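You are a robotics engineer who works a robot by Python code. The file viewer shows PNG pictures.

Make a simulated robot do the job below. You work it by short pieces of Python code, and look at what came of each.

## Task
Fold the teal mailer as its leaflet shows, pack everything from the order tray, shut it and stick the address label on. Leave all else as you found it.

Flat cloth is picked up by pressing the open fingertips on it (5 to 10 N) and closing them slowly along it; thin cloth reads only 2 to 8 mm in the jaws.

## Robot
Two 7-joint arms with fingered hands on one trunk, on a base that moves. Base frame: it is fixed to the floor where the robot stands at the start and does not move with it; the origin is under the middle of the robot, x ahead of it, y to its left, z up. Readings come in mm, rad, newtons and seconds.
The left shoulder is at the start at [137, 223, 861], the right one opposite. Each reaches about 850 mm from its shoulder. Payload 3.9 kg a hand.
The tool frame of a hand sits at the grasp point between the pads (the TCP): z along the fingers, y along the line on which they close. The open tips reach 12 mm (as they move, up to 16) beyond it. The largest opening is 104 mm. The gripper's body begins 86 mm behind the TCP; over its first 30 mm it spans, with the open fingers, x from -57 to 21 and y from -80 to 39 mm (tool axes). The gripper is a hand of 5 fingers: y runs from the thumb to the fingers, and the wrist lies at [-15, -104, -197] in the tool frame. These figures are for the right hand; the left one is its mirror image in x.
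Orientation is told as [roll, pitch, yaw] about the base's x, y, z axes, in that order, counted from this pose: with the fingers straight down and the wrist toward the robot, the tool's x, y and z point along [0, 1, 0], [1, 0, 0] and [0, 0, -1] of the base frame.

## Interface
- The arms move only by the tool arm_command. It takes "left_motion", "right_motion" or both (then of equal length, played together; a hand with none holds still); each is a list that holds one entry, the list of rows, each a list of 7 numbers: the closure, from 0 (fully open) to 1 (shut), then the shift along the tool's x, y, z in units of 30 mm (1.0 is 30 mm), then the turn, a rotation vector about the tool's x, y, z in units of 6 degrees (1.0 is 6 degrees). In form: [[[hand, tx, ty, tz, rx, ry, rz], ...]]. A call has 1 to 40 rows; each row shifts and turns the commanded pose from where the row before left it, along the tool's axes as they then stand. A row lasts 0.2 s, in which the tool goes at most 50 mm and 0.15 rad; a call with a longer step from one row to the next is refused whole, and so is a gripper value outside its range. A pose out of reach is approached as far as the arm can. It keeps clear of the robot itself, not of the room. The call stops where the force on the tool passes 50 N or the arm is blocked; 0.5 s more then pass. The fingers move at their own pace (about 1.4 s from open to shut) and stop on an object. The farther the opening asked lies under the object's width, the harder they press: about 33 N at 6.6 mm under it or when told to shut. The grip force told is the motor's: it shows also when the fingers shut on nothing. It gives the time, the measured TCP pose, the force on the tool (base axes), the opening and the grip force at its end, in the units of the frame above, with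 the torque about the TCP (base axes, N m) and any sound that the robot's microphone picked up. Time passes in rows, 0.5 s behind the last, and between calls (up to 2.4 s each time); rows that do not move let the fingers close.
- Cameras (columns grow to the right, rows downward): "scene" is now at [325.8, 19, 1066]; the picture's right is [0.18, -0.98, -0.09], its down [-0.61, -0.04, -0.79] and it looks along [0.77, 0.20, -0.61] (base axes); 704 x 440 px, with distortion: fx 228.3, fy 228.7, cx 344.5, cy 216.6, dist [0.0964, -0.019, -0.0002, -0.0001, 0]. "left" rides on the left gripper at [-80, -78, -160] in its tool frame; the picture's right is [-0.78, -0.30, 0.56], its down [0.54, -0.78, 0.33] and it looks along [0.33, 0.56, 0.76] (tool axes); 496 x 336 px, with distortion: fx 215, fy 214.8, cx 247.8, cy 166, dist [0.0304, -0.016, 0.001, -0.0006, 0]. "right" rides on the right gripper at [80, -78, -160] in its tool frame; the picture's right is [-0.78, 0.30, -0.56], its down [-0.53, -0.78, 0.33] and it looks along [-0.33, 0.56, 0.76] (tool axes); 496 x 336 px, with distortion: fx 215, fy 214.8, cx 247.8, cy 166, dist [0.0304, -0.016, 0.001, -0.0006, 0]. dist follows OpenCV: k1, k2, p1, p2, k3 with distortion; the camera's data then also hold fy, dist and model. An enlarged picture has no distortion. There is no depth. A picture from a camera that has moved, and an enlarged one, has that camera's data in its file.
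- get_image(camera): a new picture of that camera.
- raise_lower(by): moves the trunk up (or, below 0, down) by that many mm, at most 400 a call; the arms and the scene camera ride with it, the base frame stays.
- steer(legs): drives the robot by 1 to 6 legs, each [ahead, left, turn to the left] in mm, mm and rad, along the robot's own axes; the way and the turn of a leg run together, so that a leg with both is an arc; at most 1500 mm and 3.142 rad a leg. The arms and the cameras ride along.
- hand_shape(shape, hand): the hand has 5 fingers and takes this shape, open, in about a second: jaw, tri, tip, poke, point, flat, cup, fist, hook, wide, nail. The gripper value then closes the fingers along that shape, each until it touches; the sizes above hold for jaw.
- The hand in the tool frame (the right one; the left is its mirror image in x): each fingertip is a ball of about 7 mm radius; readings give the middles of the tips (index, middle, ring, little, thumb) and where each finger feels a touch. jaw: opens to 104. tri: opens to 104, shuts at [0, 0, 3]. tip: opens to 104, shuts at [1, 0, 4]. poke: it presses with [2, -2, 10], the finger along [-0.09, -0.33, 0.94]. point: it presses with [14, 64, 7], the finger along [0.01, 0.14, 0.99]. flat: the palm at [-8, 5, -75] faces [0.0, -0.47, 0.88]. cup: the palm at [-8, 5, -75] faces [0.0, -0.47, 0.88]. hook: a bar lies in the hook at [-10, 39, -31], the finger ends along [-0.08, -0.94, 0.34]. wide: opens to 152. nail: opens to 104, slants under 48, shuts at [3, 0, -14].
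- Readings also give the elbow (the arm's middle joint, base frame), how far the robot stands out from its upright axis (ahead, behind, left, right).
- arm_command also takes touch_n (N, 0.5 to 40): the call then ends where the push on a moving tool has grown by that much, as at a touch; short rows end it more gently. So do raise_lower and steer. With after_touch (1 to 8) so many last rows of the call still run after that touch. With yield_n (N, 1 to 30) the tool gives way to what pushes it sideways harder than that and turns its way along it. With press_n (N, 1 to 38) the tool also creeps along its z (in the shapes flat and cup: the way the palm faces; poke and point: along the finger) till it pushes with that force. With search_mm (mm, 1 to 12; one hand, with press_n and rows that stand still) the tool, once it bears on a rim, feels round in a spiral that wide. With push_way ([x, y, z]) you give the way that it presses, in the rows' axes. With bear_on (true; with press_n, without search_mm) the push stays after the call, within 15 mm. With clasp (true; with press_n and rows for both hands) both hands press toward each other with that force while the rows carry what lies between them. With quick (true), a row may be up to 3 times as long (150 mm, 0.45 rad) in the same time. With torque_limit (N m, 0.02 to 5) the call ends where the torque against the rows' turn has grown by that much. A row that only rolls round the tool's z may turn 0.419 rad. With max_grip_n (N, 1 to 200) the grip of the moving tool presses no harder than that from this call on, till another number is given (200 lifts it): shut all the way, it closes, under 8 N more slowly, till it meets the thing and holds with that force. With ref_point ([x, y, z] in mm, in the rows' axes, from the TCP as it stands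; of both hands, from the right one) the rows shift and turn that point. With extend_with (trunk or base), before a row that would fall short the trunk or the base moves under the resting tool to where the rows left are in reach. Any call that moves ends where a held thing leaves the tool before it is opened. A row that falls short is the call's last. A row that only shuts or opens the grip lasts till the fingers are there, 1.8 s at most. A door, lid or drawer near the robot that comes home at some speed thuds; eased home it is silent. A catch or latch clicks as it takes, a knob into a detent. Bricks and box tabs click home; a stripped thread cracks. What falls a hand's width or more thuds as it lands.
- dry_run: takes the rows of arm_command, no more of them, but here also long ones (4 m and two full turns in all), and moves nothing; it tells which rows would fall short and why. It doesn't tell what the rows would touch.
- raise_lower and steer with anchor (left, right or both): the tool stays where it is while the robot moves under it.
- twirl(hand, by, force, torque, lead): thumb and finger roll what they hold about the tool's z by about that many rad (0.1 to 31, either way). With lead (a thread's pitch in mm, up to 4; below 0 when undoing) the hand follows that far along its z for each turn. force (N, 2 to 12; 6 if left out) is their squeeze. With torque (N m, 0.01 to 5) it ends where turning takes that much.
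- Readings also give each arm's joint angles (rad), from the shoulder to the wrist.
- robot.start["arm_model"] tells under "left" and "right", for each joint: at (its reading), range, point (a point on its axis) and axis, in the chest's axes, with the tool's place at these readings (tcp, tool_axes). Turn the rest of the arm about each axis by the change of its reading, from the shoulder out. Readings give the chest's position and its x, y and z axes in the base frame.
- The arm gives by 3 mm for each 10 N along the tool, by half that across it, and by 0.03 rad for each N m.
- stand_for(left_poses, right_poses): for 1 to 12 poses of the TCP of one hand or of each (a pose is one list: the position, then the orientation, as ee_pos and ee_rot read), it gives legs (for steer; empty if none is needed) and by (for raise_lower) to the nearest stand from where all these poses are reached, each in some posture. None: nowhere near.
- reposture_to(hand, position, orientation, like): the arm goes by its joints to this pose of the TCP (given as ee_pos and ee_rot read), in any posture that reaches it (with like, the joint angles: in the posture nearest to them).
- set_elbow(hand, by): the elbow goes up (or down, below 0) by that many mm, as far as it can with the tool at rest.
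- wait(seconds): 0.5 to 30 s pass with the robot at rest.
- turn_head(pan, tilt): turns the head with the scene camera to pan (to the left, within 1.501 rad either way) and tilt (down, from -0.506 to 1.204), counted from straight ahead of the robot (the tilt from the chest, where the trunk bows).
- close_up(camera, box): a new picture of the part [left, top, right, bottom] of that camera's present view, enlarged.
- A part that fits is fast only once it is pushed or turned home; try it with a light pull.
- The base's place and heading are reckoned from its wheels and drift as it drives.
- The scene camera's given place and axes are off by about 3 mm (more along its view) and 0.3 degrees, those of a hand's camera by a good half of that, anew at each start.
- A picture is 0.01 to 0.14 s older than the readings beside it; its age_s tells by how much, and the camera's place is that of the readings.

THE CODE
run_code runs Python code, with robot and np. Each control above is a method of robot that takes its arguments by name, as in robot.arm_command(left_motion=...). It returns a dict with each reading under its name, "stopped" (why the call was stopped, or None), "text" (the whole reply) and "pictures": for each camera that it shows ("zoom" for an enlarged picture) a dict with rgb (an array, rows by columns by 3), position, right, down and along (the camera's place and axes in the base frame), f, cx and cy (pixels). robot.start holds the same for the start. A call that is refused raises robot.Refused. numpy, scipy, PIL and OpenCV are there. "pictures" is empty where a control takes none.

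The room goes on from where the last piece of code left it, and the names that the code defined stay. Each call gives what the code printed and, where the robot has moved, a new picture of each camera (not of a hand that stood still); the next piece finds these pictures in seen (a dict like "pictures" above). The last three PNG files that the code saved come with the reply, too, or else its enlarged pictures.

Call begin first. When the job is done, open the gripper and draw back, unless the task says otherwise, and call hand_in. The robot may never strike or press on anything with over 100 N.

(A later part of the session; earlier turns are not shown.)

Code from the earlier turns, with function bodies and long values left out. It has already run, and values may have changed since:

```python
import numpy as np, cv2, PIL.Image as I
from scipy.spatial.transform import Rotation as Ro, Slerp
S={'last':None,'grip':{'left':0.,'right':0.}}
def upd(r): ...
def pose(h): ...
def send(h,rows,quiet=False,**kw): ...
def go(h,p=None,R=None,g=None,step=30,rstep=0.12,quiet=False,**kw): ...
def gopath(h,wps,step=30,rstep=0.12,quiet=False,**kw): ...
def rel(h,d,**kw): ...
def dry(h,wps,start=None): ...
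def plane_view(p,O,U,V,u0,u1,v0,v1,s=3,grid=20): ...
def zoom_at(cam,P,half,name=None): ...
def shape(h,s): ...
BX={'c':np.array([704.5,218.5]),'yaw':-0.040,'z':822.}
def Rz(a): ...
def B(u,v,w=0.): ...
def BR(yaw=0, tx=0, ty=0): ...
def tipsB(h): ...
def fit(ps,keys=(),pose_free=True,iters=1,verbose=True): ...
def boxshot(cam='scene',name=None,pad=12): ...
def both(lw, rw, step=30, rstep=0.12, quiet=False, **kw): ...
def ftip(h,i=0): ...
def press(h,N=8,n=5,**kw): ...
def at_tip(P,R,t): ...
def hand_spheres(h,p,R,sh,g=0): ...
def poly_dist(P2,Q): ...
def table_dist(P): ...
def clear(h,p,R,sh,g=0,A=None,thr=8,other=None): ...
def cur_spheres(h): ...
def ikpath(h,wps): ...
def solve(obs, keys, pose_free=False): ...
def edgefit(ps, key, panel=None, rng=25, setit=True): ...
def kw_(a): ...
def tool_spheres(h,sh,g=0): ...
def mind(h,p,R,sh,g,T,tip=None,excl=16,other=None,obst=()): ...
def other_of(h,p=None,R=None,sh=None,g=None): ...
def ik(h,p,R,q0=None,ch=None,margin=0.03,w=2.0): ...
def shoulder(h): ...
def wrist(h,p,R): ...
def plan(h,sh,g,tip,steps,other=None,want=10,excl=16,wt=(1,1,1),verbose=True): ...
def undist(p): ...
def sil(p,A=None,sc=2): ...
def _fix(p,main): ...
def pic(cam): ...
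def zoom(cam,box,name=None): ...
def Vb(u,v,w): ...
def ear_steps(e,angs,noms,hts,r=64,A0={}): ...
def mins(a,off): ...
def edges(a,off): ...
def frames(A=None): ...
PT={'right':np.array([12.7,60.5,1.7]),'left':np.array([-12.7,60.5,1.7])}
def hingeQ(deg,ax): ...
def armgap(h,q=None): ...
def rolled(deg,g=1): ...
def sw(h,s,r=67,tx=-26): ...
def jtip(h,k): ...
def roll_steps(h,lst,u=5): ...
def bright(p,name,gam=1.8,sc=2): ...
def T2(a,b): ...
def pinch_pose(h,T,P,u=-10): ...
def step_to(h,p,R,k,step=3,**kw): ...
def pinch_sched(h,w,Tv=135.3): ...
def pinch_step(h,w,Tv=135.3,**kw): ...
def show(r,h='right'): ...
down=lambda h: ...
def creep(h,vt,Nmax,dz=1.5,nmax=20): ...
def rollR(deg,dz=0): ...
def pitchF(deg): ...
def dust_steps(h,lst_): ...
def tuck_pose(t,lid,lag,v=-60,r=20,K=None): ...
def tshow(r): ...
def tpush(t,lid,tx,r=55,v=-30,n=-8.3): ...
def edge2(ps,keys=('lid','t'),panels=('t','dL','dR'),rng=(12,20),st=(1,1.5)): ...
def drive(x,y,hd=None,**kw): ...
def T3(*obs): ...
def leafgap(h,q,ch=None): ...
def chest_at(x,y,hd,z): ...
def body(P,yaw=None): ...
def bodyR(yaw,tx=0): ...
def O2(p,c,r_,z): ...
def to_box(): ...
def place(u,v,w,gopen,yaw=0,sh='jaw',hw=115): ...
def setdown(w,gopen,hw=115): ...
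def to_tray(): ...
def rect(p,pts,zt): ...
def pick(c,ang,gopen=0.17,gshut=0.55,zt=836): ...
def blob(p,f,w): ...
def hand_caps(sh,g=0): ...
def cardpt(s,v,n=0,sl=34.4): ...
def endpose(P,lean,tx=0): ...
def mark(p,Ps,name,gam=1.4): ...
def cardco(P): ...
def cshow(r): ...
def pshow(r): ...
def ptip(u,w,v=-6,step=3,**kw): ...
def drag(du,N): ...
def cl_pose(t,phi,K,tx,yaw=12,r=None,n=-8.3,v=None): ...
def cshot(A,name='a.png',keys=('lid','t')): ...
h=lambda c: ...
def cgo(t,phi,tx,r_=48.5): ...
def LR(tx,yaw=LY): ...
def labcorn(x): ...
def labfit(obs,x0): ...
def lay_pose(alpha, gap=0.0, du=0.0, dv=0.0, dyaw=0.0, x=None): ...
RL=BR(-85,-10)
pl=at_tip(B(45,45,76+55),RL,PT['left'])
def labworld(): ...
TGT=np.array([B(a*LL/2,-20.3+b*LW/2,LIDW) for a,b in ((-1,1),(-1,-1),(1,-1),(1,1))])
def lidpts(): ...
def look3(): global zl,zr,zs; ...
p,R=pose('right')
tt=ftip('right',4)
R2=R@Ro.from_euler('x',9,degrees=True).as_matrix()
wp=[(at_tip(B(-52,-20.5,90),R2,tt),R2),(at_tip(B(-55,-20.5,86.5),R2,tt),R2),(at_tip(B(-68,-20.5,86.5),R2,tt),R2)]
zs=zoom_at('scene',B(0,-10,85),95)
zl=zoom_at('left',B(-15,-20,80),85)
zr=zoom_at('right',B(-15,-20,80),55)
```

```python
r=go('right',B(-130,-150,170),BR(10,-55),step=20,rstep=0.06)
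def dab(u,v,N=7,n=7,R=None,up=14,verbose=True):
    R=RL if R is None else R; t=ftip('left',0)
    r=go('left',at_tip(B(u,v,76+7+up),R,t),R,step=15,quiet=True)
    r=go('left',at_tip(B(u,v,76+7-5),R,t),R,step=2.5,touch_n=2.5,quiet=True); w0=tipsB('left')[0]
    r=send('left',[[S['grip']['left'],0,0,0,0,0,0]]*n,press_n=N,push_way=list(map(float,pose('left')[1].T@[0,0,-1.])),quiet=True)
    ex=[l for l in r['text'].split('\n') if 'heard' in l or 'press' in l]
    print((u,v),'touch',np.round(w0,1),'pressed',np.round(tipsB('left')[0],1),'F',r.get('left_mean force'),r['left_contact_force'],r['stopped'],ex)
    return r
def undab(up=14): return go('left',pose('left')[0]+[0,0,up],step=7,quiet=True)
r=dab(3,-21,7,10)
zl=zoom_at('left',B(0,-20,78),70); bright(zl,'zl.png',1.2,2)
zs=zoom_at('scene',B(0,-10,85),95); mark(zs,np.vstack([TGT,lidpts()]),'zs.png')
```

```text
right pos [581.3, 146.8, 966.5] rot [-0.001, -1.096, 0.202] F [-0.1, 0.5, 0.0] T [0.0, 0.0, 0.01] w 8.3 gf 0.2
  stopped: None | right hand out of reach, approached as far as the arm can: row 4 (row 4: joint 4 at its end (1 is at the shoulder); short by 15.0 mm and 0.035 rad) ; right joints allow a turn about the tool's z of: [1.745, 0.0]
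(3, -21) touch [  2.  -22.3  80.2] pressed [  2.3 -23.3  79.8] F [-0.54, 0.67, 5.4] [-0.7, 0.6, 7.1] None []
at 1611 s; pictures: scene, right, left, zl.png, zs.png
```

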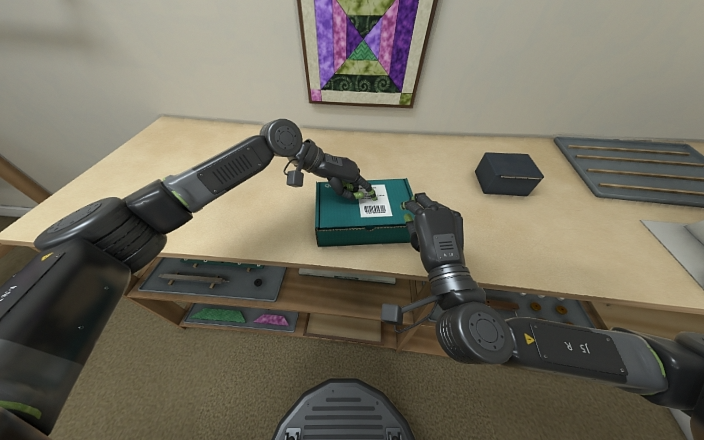

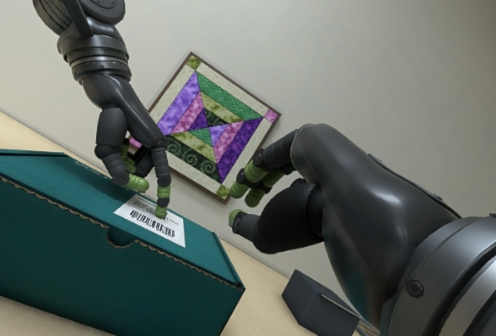

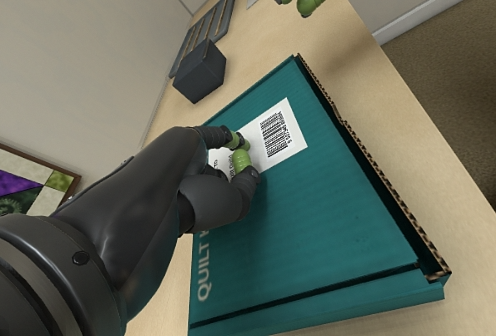

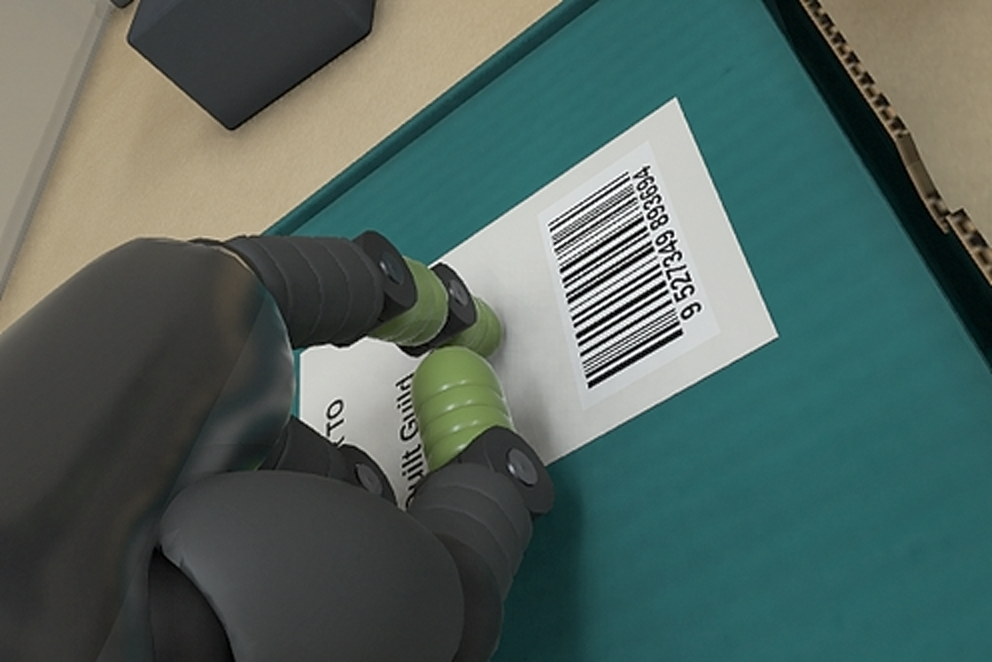

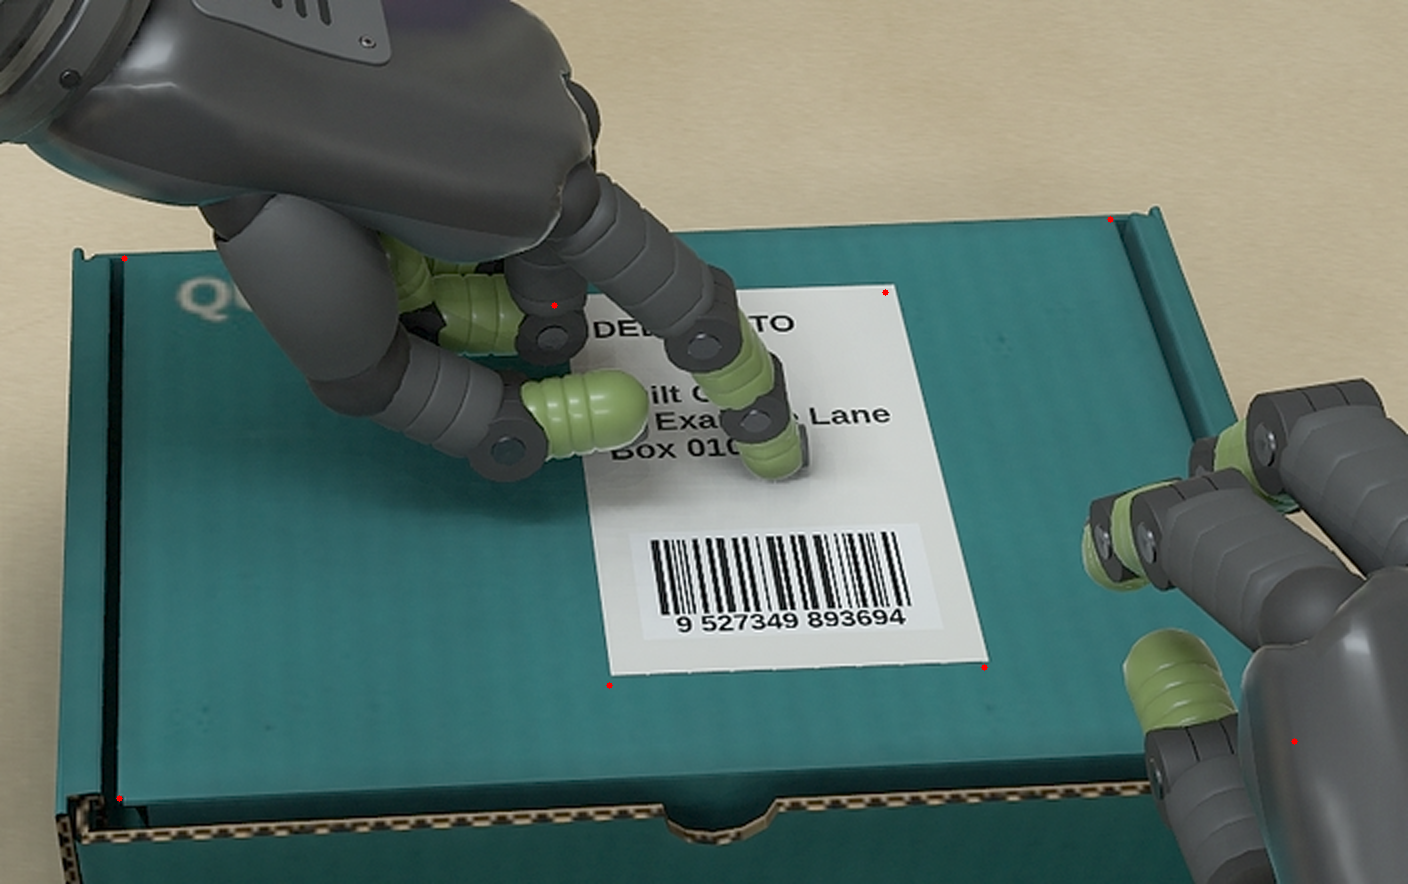

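```python
undab()
r=go('right',pose('right')[0]+Vb(30,-110,20),step=15)
pts=[(48,4),(48,-21),(48,-47),(3,-47),(-42,-47),(-42,-21),(-42,5),(3,5)]
for u,v in pts:
    c=clear('left',at_tip(B(u,v,83),RL,PT['left']),RL,'point',thr=5,other=cur_spheres('right'))
    if any('other' in x[1] for x in c): print('skip',c); continue
    dab(u,v+1.5,7,9); undab()
r=go('left',pl,RL,step=15)
zs=zoom_at('scene',B(0,-10,85),95); mark(zs,np.vstack([TGT,lidpts()]),'zs.png')
zl=zoom_at('left',B(-15,-20,80),85); mark(zl,np.vstack([TGT,lidpts()]),'zl.png')
```

```text
right pos [626.8, 43.8, 985.9] rot [-0.003, -1.098, 0.201] F [-0.5, 0.7, -0.4] T [0.0, 0.03, 0.03] w 8.3 gf 0.0
  stopped: None | right joints allow a turn about the tool's z of: [2.094, -1.047]
Traceback (most recent call last):
  File "code214", line 5, in <module>
    c=clear('left',at_tip(B(u,v,83),RL,PT['left']),RL,'point',thr=5,other=cur_spheres('right'))
                                                                          ~~~~~~~~~~~^^^^^^^^^
  File "code164", line 6, in hand_caps
    if sh!='wide': return _hc(sh,g)
                          ~~~^^^^^^
UnboundLocalError: cannot access local variable 'd' where it is not associated with a value
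at 1615 s; pictures: scene, right, left
```

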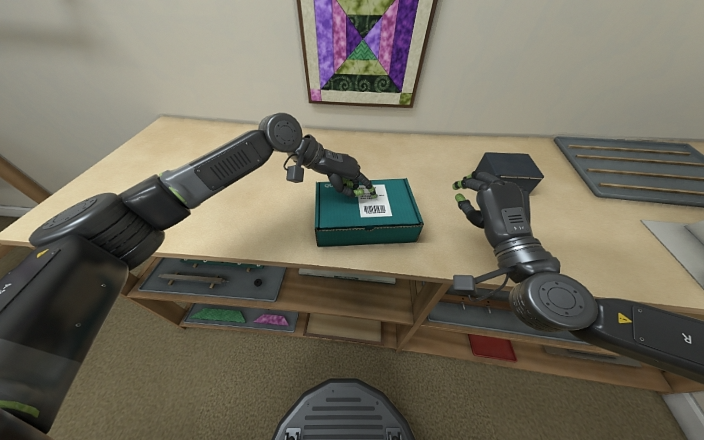

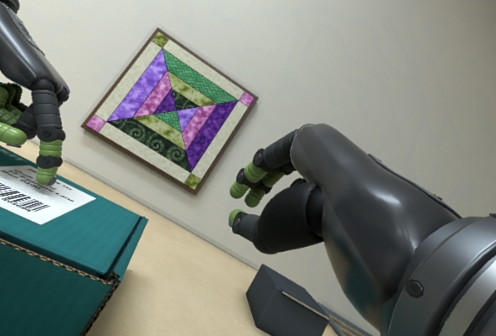

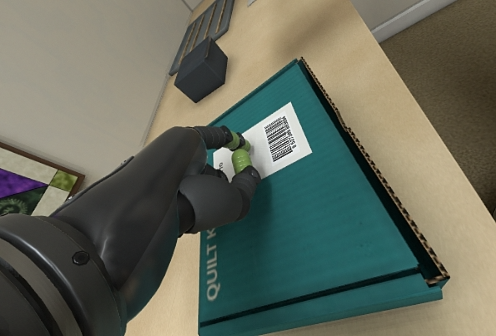

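```python
for u,v in pts:
    r=dab(u,v+1.5,7,9); undab()
    if r['stopped']: break
r=go('left',pl,RL,step=15)
zs=zoom_at('scene',B(0,-10,85),95); mark(zs,np.vstack([TGT,lidpts()]),'zs.png')
zl=zoom_at('left',B(-15,-20,80),85); mark(zl,np.vstack([TGT,lidpts()]),'zl.png')
```

```text
(48, 5.5) touch [46.7  6.1 81.3] pressed [47.9  4.4 80.4] F [-0.01, 0.95, 5.3] [0.9, 0.7, 6.4] None []
(48, -19.5) touch [ 48.3 -19.1  82.2] pressed [ 48.  -18.6  80.4] F [-0.57, 1.08, 4.71] [-1.7, 1.2, 7.3] None []
(48, -45.5) touch [ 48.9 -47.4  81.4] pressed [ 48.3 -48.3  81.6] F [-0.28, 1.26, 5.37] [0.0, 0.8, 5.0] None []
(3, -45.5) touch [  3.8 -48.2  81.8] pressed [  2.9 -48.8  80.1] F [-0.3, 1.43, 4.79] [-1.4, 0.9, 7.3] None []
(-42, -45.5) touch [-43.4 -47.7  81.6] pressed [-42.6 -49.3  79.6] F [0.52, 1.06, 5.5] [0.1, 1.4, 6.7] None []
(-42, -19.5) touch [-40.3 -18.3  82.5] pressed [-39.7 -20.7  81.2] F [-0.63, 1.54, 5.45] [0.2, 1.8, 6.5] None []
(-42, 6.5) touch [-41.9   5.   81.1] pressed [-40.8   2.2  80.5] F [0.2, 1.4, 4.86] [-0.7, 0.3, 6.2] None []
(3, 6.5) touch [ 2.5  3.1 82.5] pressed [ 2.4  2.2 80.2] F [-0.13, 0.42, 5.1] [-0.5, 0.4, 7.8] None []
left pos [712.2, 344.2, 945.3] rot [0.001, -0.176, -1.342] F [-0.2, -0.5, 0.5] T [0.04, 0.0, 0.04] w 95.9 gf 0.1
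  stopped: None | left joints allow a turn about the tool's z of: [0.873, -3.491]
at 1669 s; pictures: scene, left, zs.png, zl.png
```

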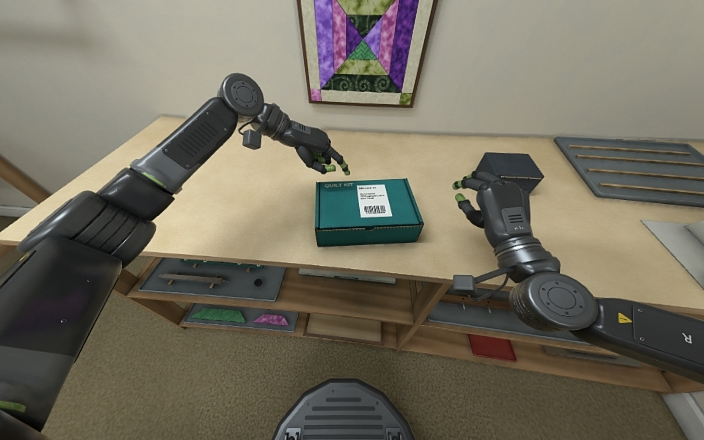

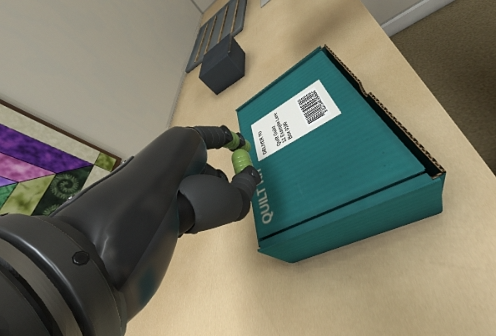

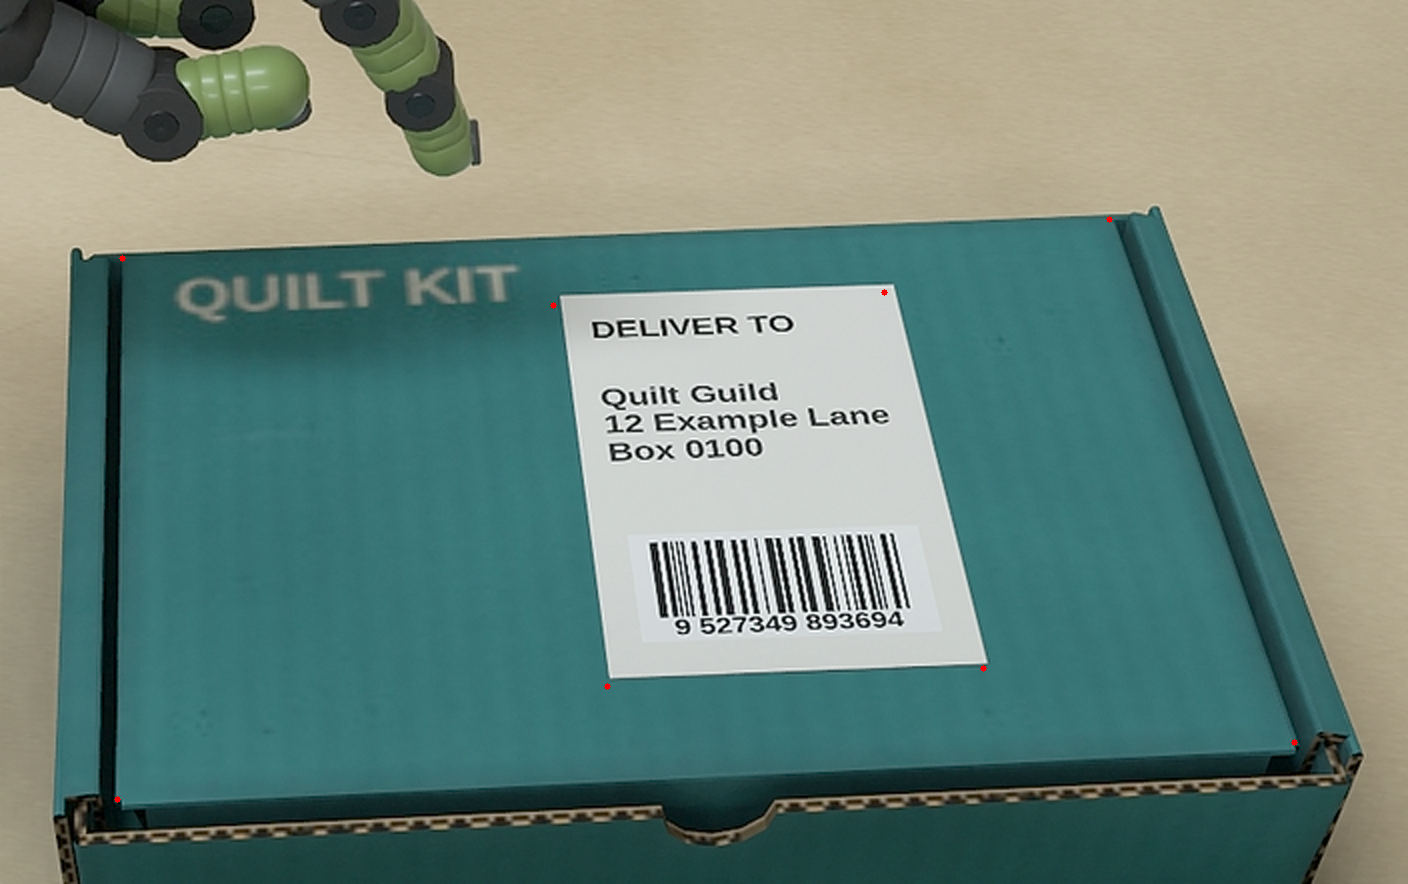

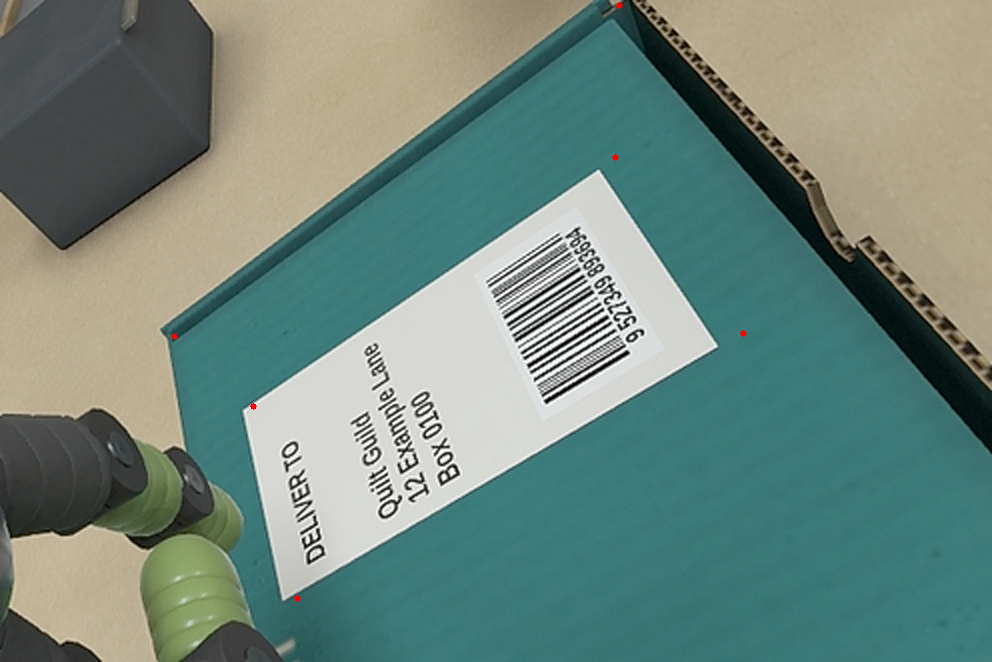

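```python
shape('right','point')
RR=BR(75,-8); RLb=BR(-80,-8)
pr=at_tip(B(-104,-25,66),RR,PT['right']); plb=at_tip(B(96,-20,65),RLb,PT['left'])
print(clear('right',pr,RR,'point',thr=10,other=hand_spheres('left',plb,RLb,'point')),clear('left',plb,RLb,'point',thr=10))
wr=[(pr+[20,-30,90],BR(40,-35)),(pr+[0,0,50],RR)]
print(ikpath('right',wr+[(pr,RR)])); print(dry('right',wr+[(pr,RR)]))
print(ikpath('left',[(plb+[0,0,50],RLb),(plb,RLb)])); print(dry('left',[(plb+[0,0,50],RLb),(plb,RLb)]))
```

```text
[('index', 'F', 7.6)] [('index', 'K', 5.8), ('index', 'lid', 5.8), ('thumb', 'K', 6.0), ('thumb', 'lid', 6.0)]
[(array([ 1.28,  1.4 , -1.28,  2.26,  1.13, -0.3 ,  0.35]), np.float64(0.2), np.float64(0.001)), (array([ 1.38,  1.02, -1.19,  1.92,  1.88, -1.06, -0.58]), np.float64(0.0), np.float64(0.0)), (array([ 1.28,  1.02, -1.23,  1.91,  1.83, -0.98, -0.64]), np.float64(0.0), np.float64(0.0))]
every row is in reach
right fingertips at the last pose, as now bent (base frame): [[575.0, 198.0, 892.0], [590.0, 115.0, 933.0], [605.0, 110.0, 939.0], [616.0, 109.0, 942.0], [567.0, 162.0, 913.0]]
[(array([ 1.47,  0.18, -1.04,  0.84,  1.65, -1.23, -0.82]), np.float64(0.0), np.float64(0.0)), (array([ 1.39,  0.17, -1.06,  0.82,  1.64, -1.17, -0.88]), np.float64(0.0), np.float64(0.0))]
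every row is in reach
left fingertips at the last pose, as now bent (base frame): [[773.0, 225.0, 889.0], [772.0, 305.0, 936.0], [785.0, 313.0, 941.0], [796.0, 317.0, 945.0], [758.0, 257.0, 911.0]]
at 1671 s; pictures: scene, right
```

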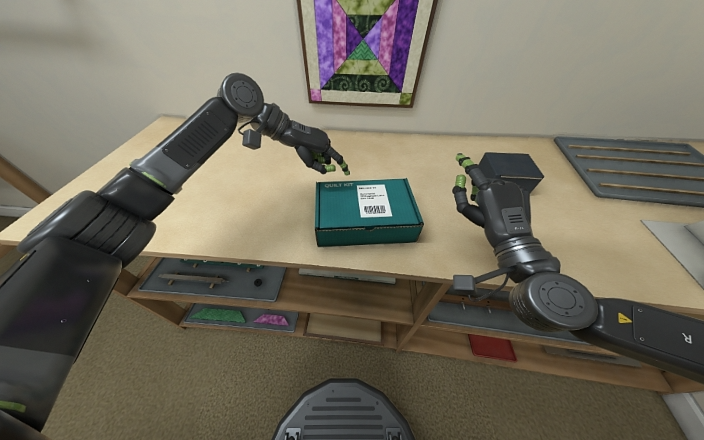

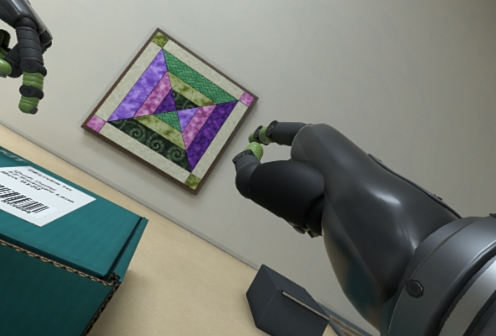

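```python
r=gopath('left',[(plb+[0,0,55],RLb)],step=15,quiet=True)
r=go('left',at_tip(B(93,-20,67),RLb,ftip('left',0)),RLb,step=5,touch_n=3)
r=gopath('right',wr,step=20,rstep=0.08)
r=go('right',at_tip(B(-104,-25,67),RR,ftip('right',0)),RR,step=5,touch_n=3)
print(np.round(tipsB('left')[0],1),np.round(tipsB('right')[0],1))
for i in range(11):
    r=rel('right',Vb(2,0,0),step=1,quiet=True); r=upd(robot.wait(seconds=0.5))
    Fr=Rz(-BX['yaw'])@np.array(r['right_mean force']); Fl=Rz(-BX['yaw'])@np.array(r['left_mean force'])
    print(np.round(tipsB('right')[0],1),np.round(Fr,1),np.round(Fl,1),[l for l in r['text'].split('\n') if 'heard' in l])
    if Fr[0]<-3: break
zs=zoom_at('scene',B(0,0,70),110); mark(zs,np.vstack([TGT,lidpts()]),'zs.png')
zr=zoom_at('right',B(-80,-20,60),90); bright(zr,'zr.png',1.4,2)
```

```text
left pos [764.5, 289.3, 878.9] rot [0.001, -0.14, -1.252] F [0.4, 0.0, -0.8] T [-0.02, 0.02, -0.01] w 95.9 gf 0.0
  stopped: None | left joints allow a turn about the tool's z of: [0.349, -2.618]
right pos [582.6, 131.6, 931.3] rot [-0.002, -0.143, 1.452] F [0.3, -0.3, 0.1] T [0.04, 0.0, 0.02] w 0.0 gf 0.0
  stopped: None | right joints allow a turn about the tool's z of: [2.967, -2.793]
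right pos [582.1, 130.5, 879.6] rot [-0.002, -0.135, 1.45] F [0.5, 0.1, 0.3] T [-0.01, 0.02, -0.02] w 0.0 gf 0.1
  stopped: None | right joints allow a turn about the tool's z of: [2.967, -2.793]
[ 93.6 -19.7  65.5] [-105.   -25.2   66.5]
[-101.8  -24.6   67.3] [-0.2  0.  -0.1] [-0.1  0.3 -0.4] []
[-99.9 -26.1  67.5] [ 0.2  0.2 -0. ] [0.5 0.7 0.4] []
[-98.3 -24.9  67.3] [-0.3 -0.2  0.2] [-0.  -0.2  0. ] []
[-96.5 -25.3  68. ] [-0.2  0.2  0.1] [ 0.2  0.1 -0.1] []
[-93.8 -22.6  68. ] [-0.7  0.4 -0.1] [ 0.2 -0.3  0.2] []
[-90.7 -25.1  66.2] [-1.2 -0.2  0. ] [ 0.3  0.  -0.1] []
[-90.1 -24.   68.1] [-0.9 -0.1 -0.5] [0.3 0.3 0.4] []
[-86.4 -23.2  67.1] [-1.5 -0.3 -0. ] [ 1.4 -0.5  0.4] []
[-85.7 -22.6  67.4] [-1.9 -0.5 -0. ] [ 1.2 -0.1  0.2] []
[-85.2 -21.9  68.5] [-1.6 -0.1 -0.6] [2.  0.2 0. ] []
[-84.  -23.2  68.1] [-1.7 -0.9 -0.1] [ 1.9 -0.3 -0.3] []
at 1699 s; pictures: scene, right, left, zs.png, zr.png
```

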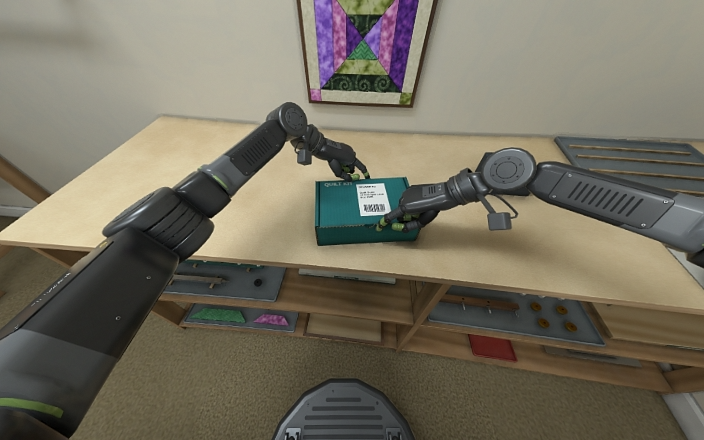

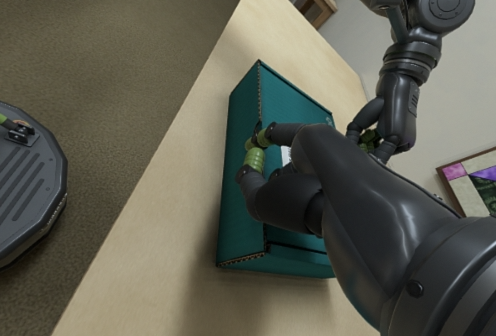

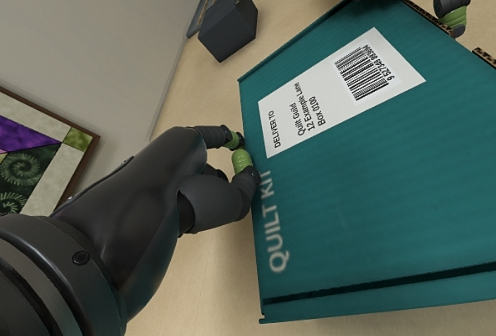

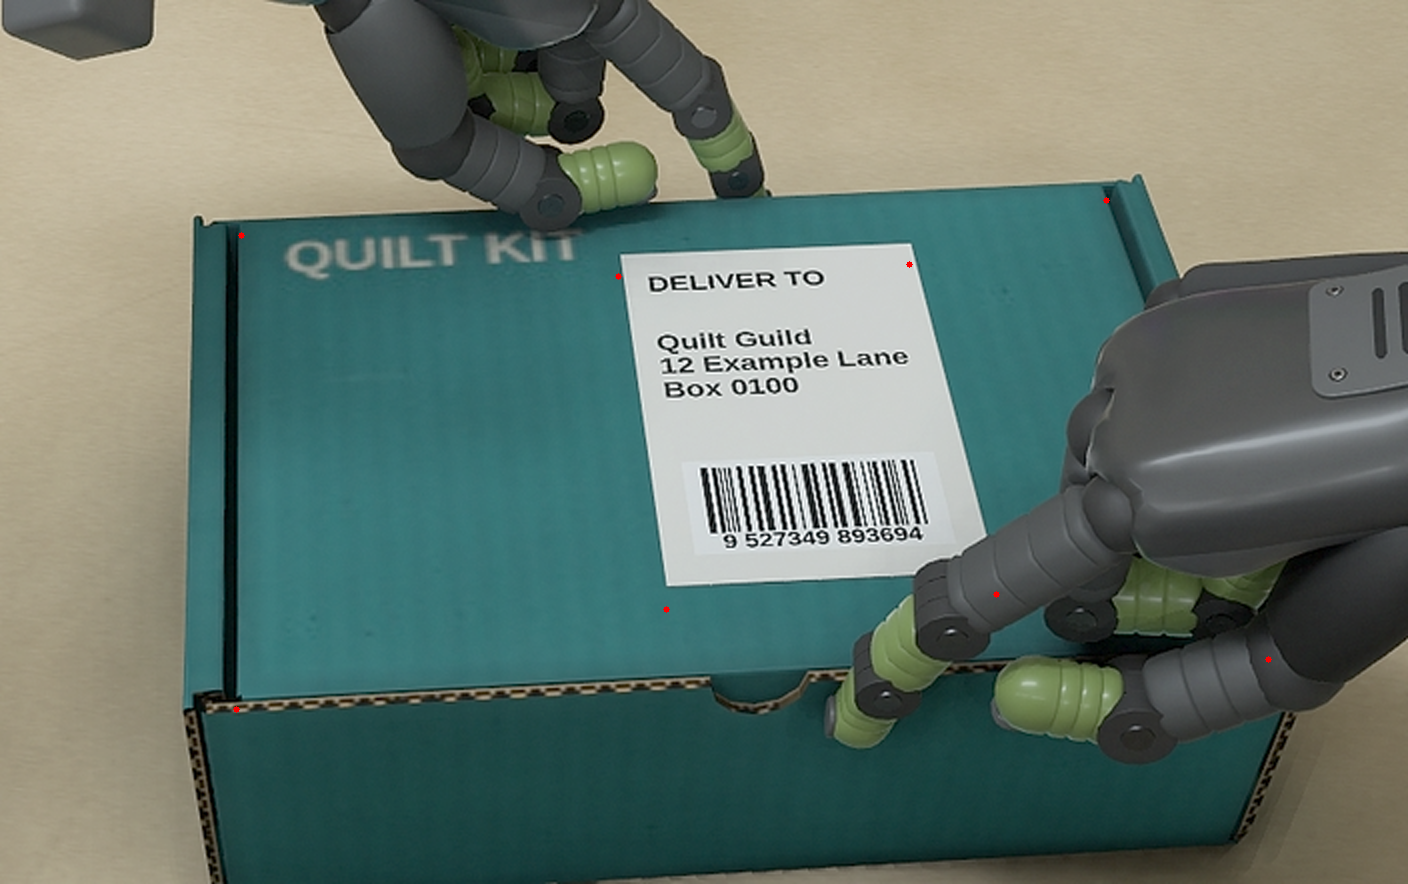

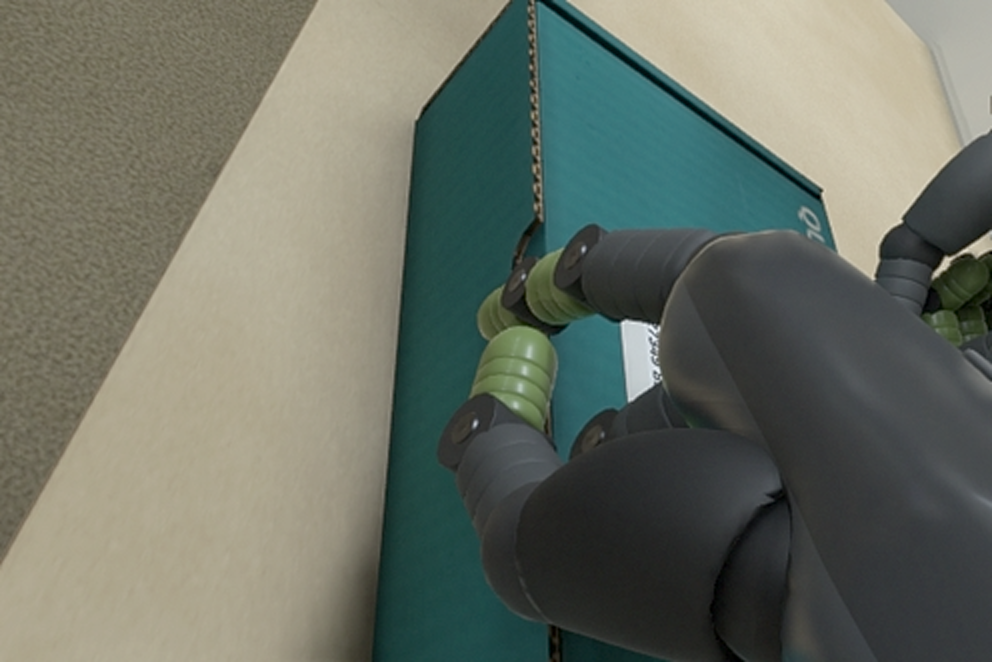

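```python
for i in range(3):
    r=rel('right',Vb(1.5,0,0),step=1,quiet=True); h1=[l for l in r['text'].split('\n') if 'heard' in l]; r=upd(robot.wait(seconds=0.6))
    Fr=Rz(-BX['yaw'])@np.array(r['right_mean force']); Fl=Rz(-BX['yaw'])@np.array(r['left_mean force'])
    print(np.round(tipsB('right')[0],1),np.round(Fr,1),np.round(Fl,1),h1)
    if Fr[0]<-3.2: break
r=upd(robot.wait(seconds=2))
r=rel('right',Vb(-20,0,0),step=2.5,quiet=True)
r=rel('left',Vb(8,0,0),step=4,quiet=True)
r=both([(pose('left')[0]+[0,0,60],RLb),(pl,RL)],[(pose('right')[0]+[0,0,50],RR),(pose('right')[0]+Vb(10,-70,60),RR)],step=15)
r=upd(robot.wait(seconds=2))
zs=zoom_at('scene',B(0,0,70),110); mark(zs,np.vstack([TGT,lidpts()]),'zs.png')
zl=zoom_at('left',B(-15,0,70),120); bright(zl,'zl.png',1.3,2)
```

```text
[-81.6 -22.2  67.6] [-3.2 -0.3 -0.3] [ 2.7  0.4 -0.1] []
left pos [711.6, 343.2, 945.0] rot [0.001, -0.173, -1.34] F [0.2, 0.4, -0.3] T [-0.01, -0.01, -0.01] w 95.8 gf 0.1
right pos [604.9, 64.6, 940.2] rot [-0.002, -0.145, 1.451] F [-0.2, -0.1, -0.2] T [0.02, 0.0, -0.02] w 96.1 gf 0.1
  stopped: None | left joints allow a turn about the tool's z of: [0.873, -3.491] ; right joints allow a turn about the tool's z of: [3.316, -2.443]
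at 1710 s; pictures: scene, right, left, zs.png, zl.png
```

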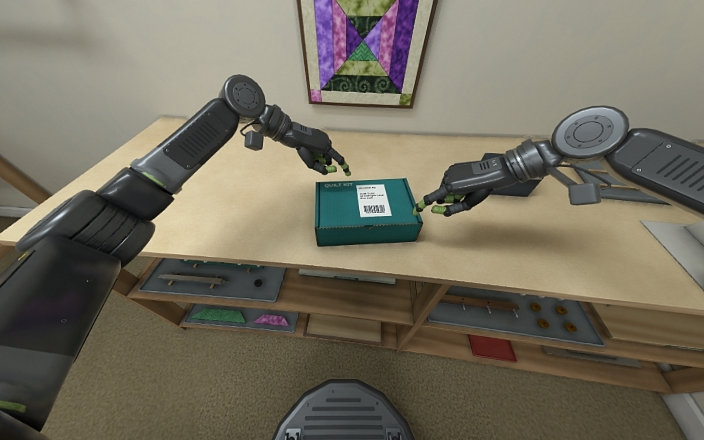

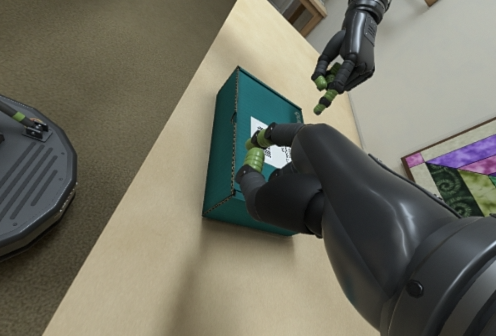

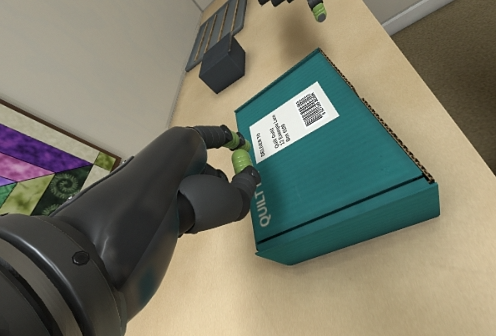

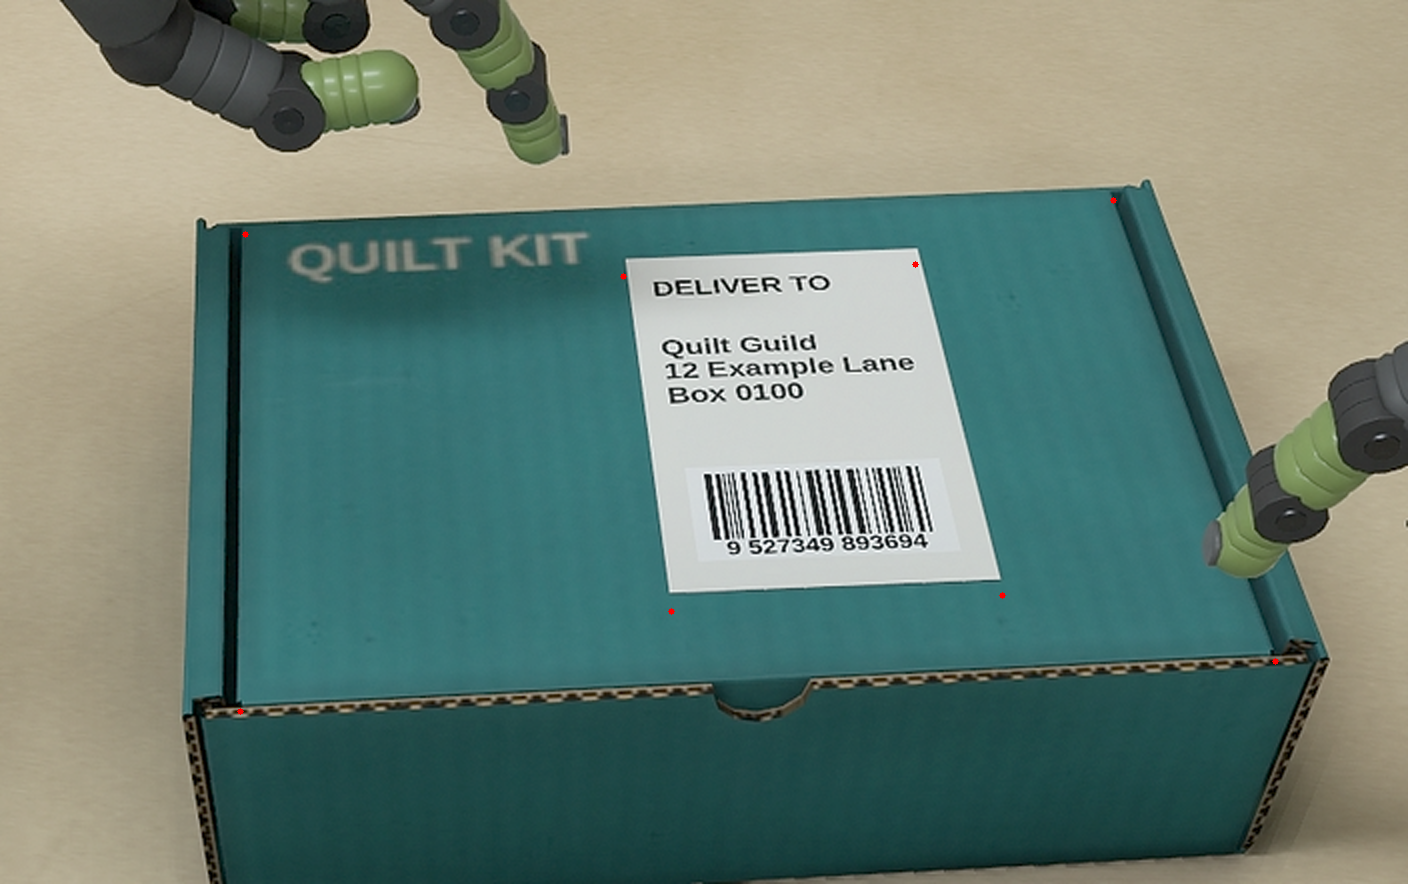

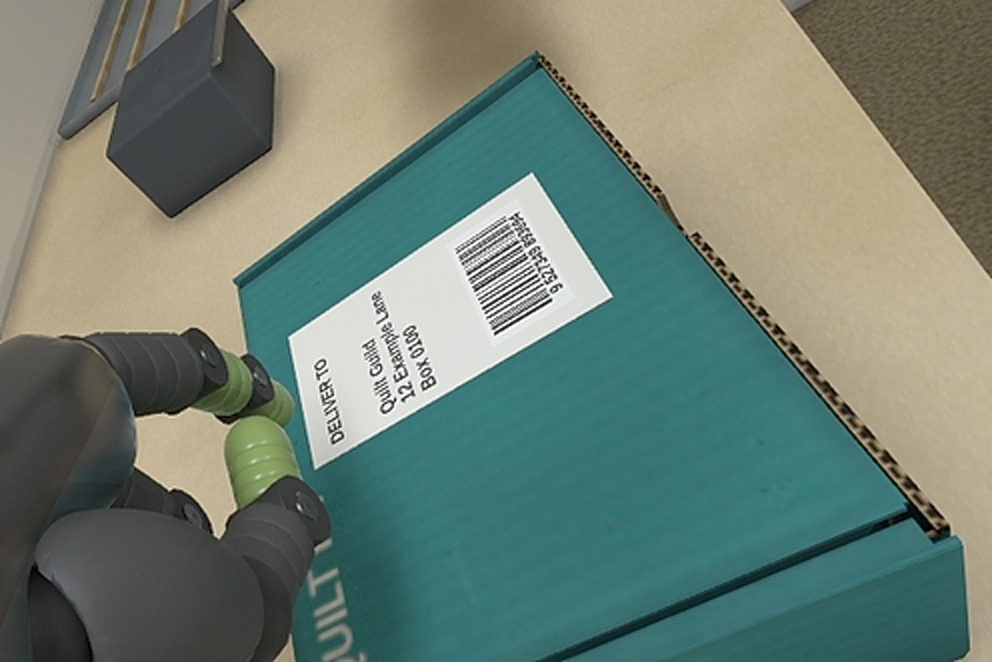

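```python
fit(boxshot(pad=20),[])
def labmeas(name=None):
    z=zoom_at('scene',B(0,-10,78),90)
    s_=3; im=plane_view(z,B(0,0,75.8),Vb(0,-1,0),Vb(-1,0,0),-140,140,-95,95,s=s_,grid=0)
    a=im.astype(float); m=((a[...,0]>0.9*a[...,1])&(a[...,2]>0.93*a[...,0])&(a[...,0]>150)).astype('u1')
    m=cv2.morphologyEx(m,cv2.MORPH_CLOSE,np.ones((15,15),'u1'))
    c=max(cv2.findContours(m,cv2.RETR_EXTERNAL,cv2.CHAIN_APPROX_NONE)[0],key=cv2.contourArea)
    (cx,cy),(w,h),an=cv2.minAreaRect(c)
    print('label u %.1f v %.1f size %.1f x %.1f angle %.1f'%(95-cy/s_,140-cx/s_,w/s_,h/s_,an))
    if name: I.fromarray(im).save(name)
labmeas('top0.png')
RH=BR(80,-8)
r=go('right',at_tip(B(0,-100,98),RH,ftip('right',0)),RH,step=15,quiet=True)
r=press('right',7,6); print(np.round(tipsB('right')[0],1),r['right_contact_force'])
r=dab(5,-20,3,5)
d=pose('left')[1].T@Vb(-1,0,0)/30
r=send('left',[[0,*d,0,0,0]]*7,press_n=3,push_way=list(map(float,pose('left')[1].T@[0,0,-1.])))
print(np.round(tipsB('left')[0],1),np.round(Rz(-BX['yaw'])@r['left_contact_force'],1))
undab(); r=go('left',pl,RL,step=15,quiet=True)
labmeas('top1.png')
```

```text
fit c [678.953 234.12 ] yaw 0.1448 {} score 0.987
label u 2.2 v -22.0 size 76.4 x 115.0 angle 0.6
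right pos [705.7, 72.2, 892.1] rot [0.01, -0.15, 1.538] F [-1.1, -2.5, 5.2] T [0.36, 0.11, 0.04] w 0.0 gf 0.1
  stopped: None | left_mean force: [-0.01, 0.03, 0.03] ; right_mean force: [0.03, -1.68, 4.26] ; right_still pressing with: 7 ; right_touch: [[13.7, 63.0, 3.7], -, -, -, -] ; right joints allow a turn about the tool's z of: [4.014, -1.745]
[   0.9 -100.3   81.7] [-1.1, -2.5, 5.2]
(5, -20) touch [  5.8 -23.4  82.5] pressed [  5.3 -22.1  79.1] F [-0.15, 0.13, 1.34] [0.3, 0.5, 2.3] None ['right_still pressing with: 7']
left pos [680.9, 274.9, 890.2] rot [0.0, -0.18, -1.336] F [0.3, 0.3, 2.1] T [-0.18, 0.03, 0.08] w 0.0 gf 0.0
  stopped: None | left_touch: [[-13.1, 62.3, 5.3], -, -, -, -] ; right_still pressing with: 7 ; right_touch: [[14.1, 61.6, 4.5], -, -, -, -] ; left joints allow a turn about the tool's z of: [1.222, -3.665]
[ -0.3 -23.1  79.2] [0.3 0.3 2.1]
label u 0.5 v -21.8 size 76.4 x 117.4 angle 0.8
at 1725 s; pictures: scene, right, top0.png, top1.png
```

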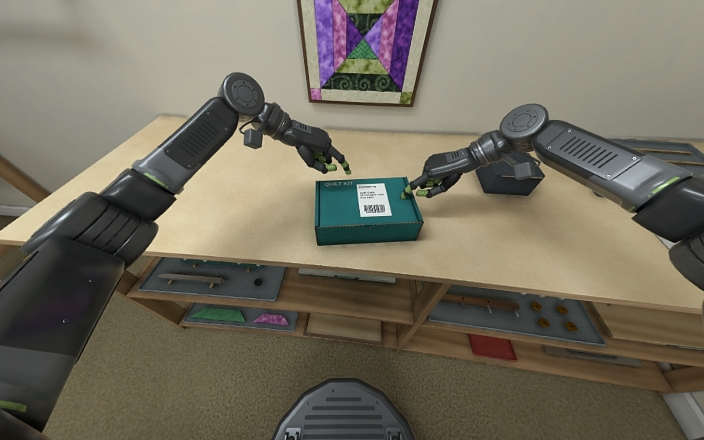

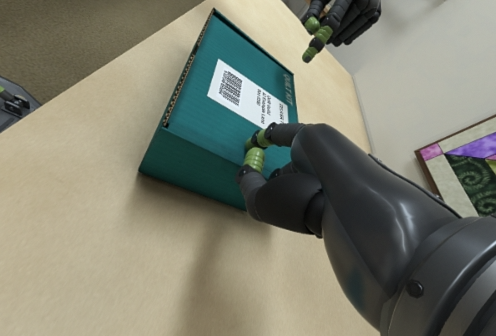

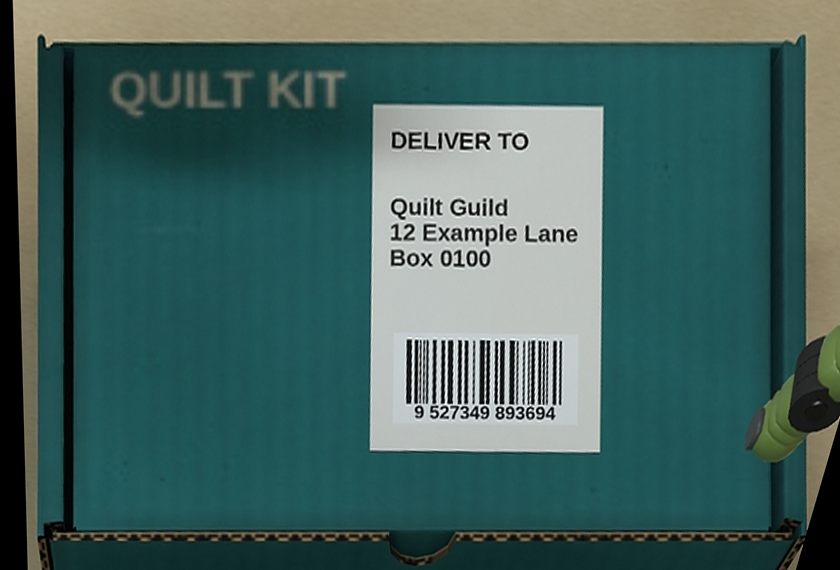

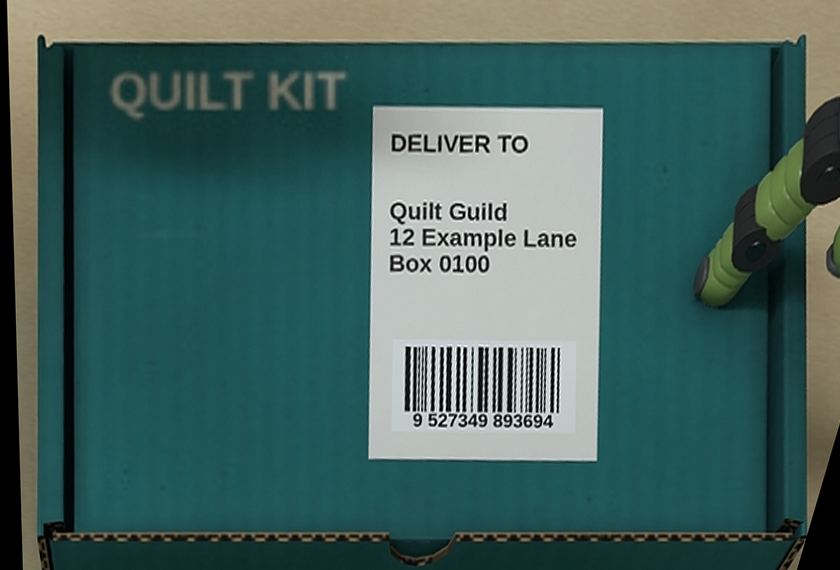

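```python
r=rel('right',[0,0,25],step=5)
r=go('right',at_tip(B(-20,-190,140),RH,PT['right']),RH,step=15,quiet=True)
r=upd(robot.wait(seconds=2))
labmeas('top2.png')
zl=zoom_at('left',B(-15,0,70),120); bright(zl,'zl.png',1.3,2)
zr=zoom_at('right',B(-30,-40,60),110); bright(zr,'zr.png',1.4,2)
```

```text
right pos [706.9, 74.8, 912.1] rot [0.006, -0.137, 1.537] F [-0.7, 0.2, -0.2] T [0.0, 0.02, 0.05] w 0.0 gf 0.0
  stopped: None | right joints allow a turn about the tool's z of: [4.014, -1.745]
label u 0.5 v -21.6 size 76.3 x 117.3 angle 0.7
at 1730 s; pictures: scene, right, top2.png, zl.png, zr.png
```

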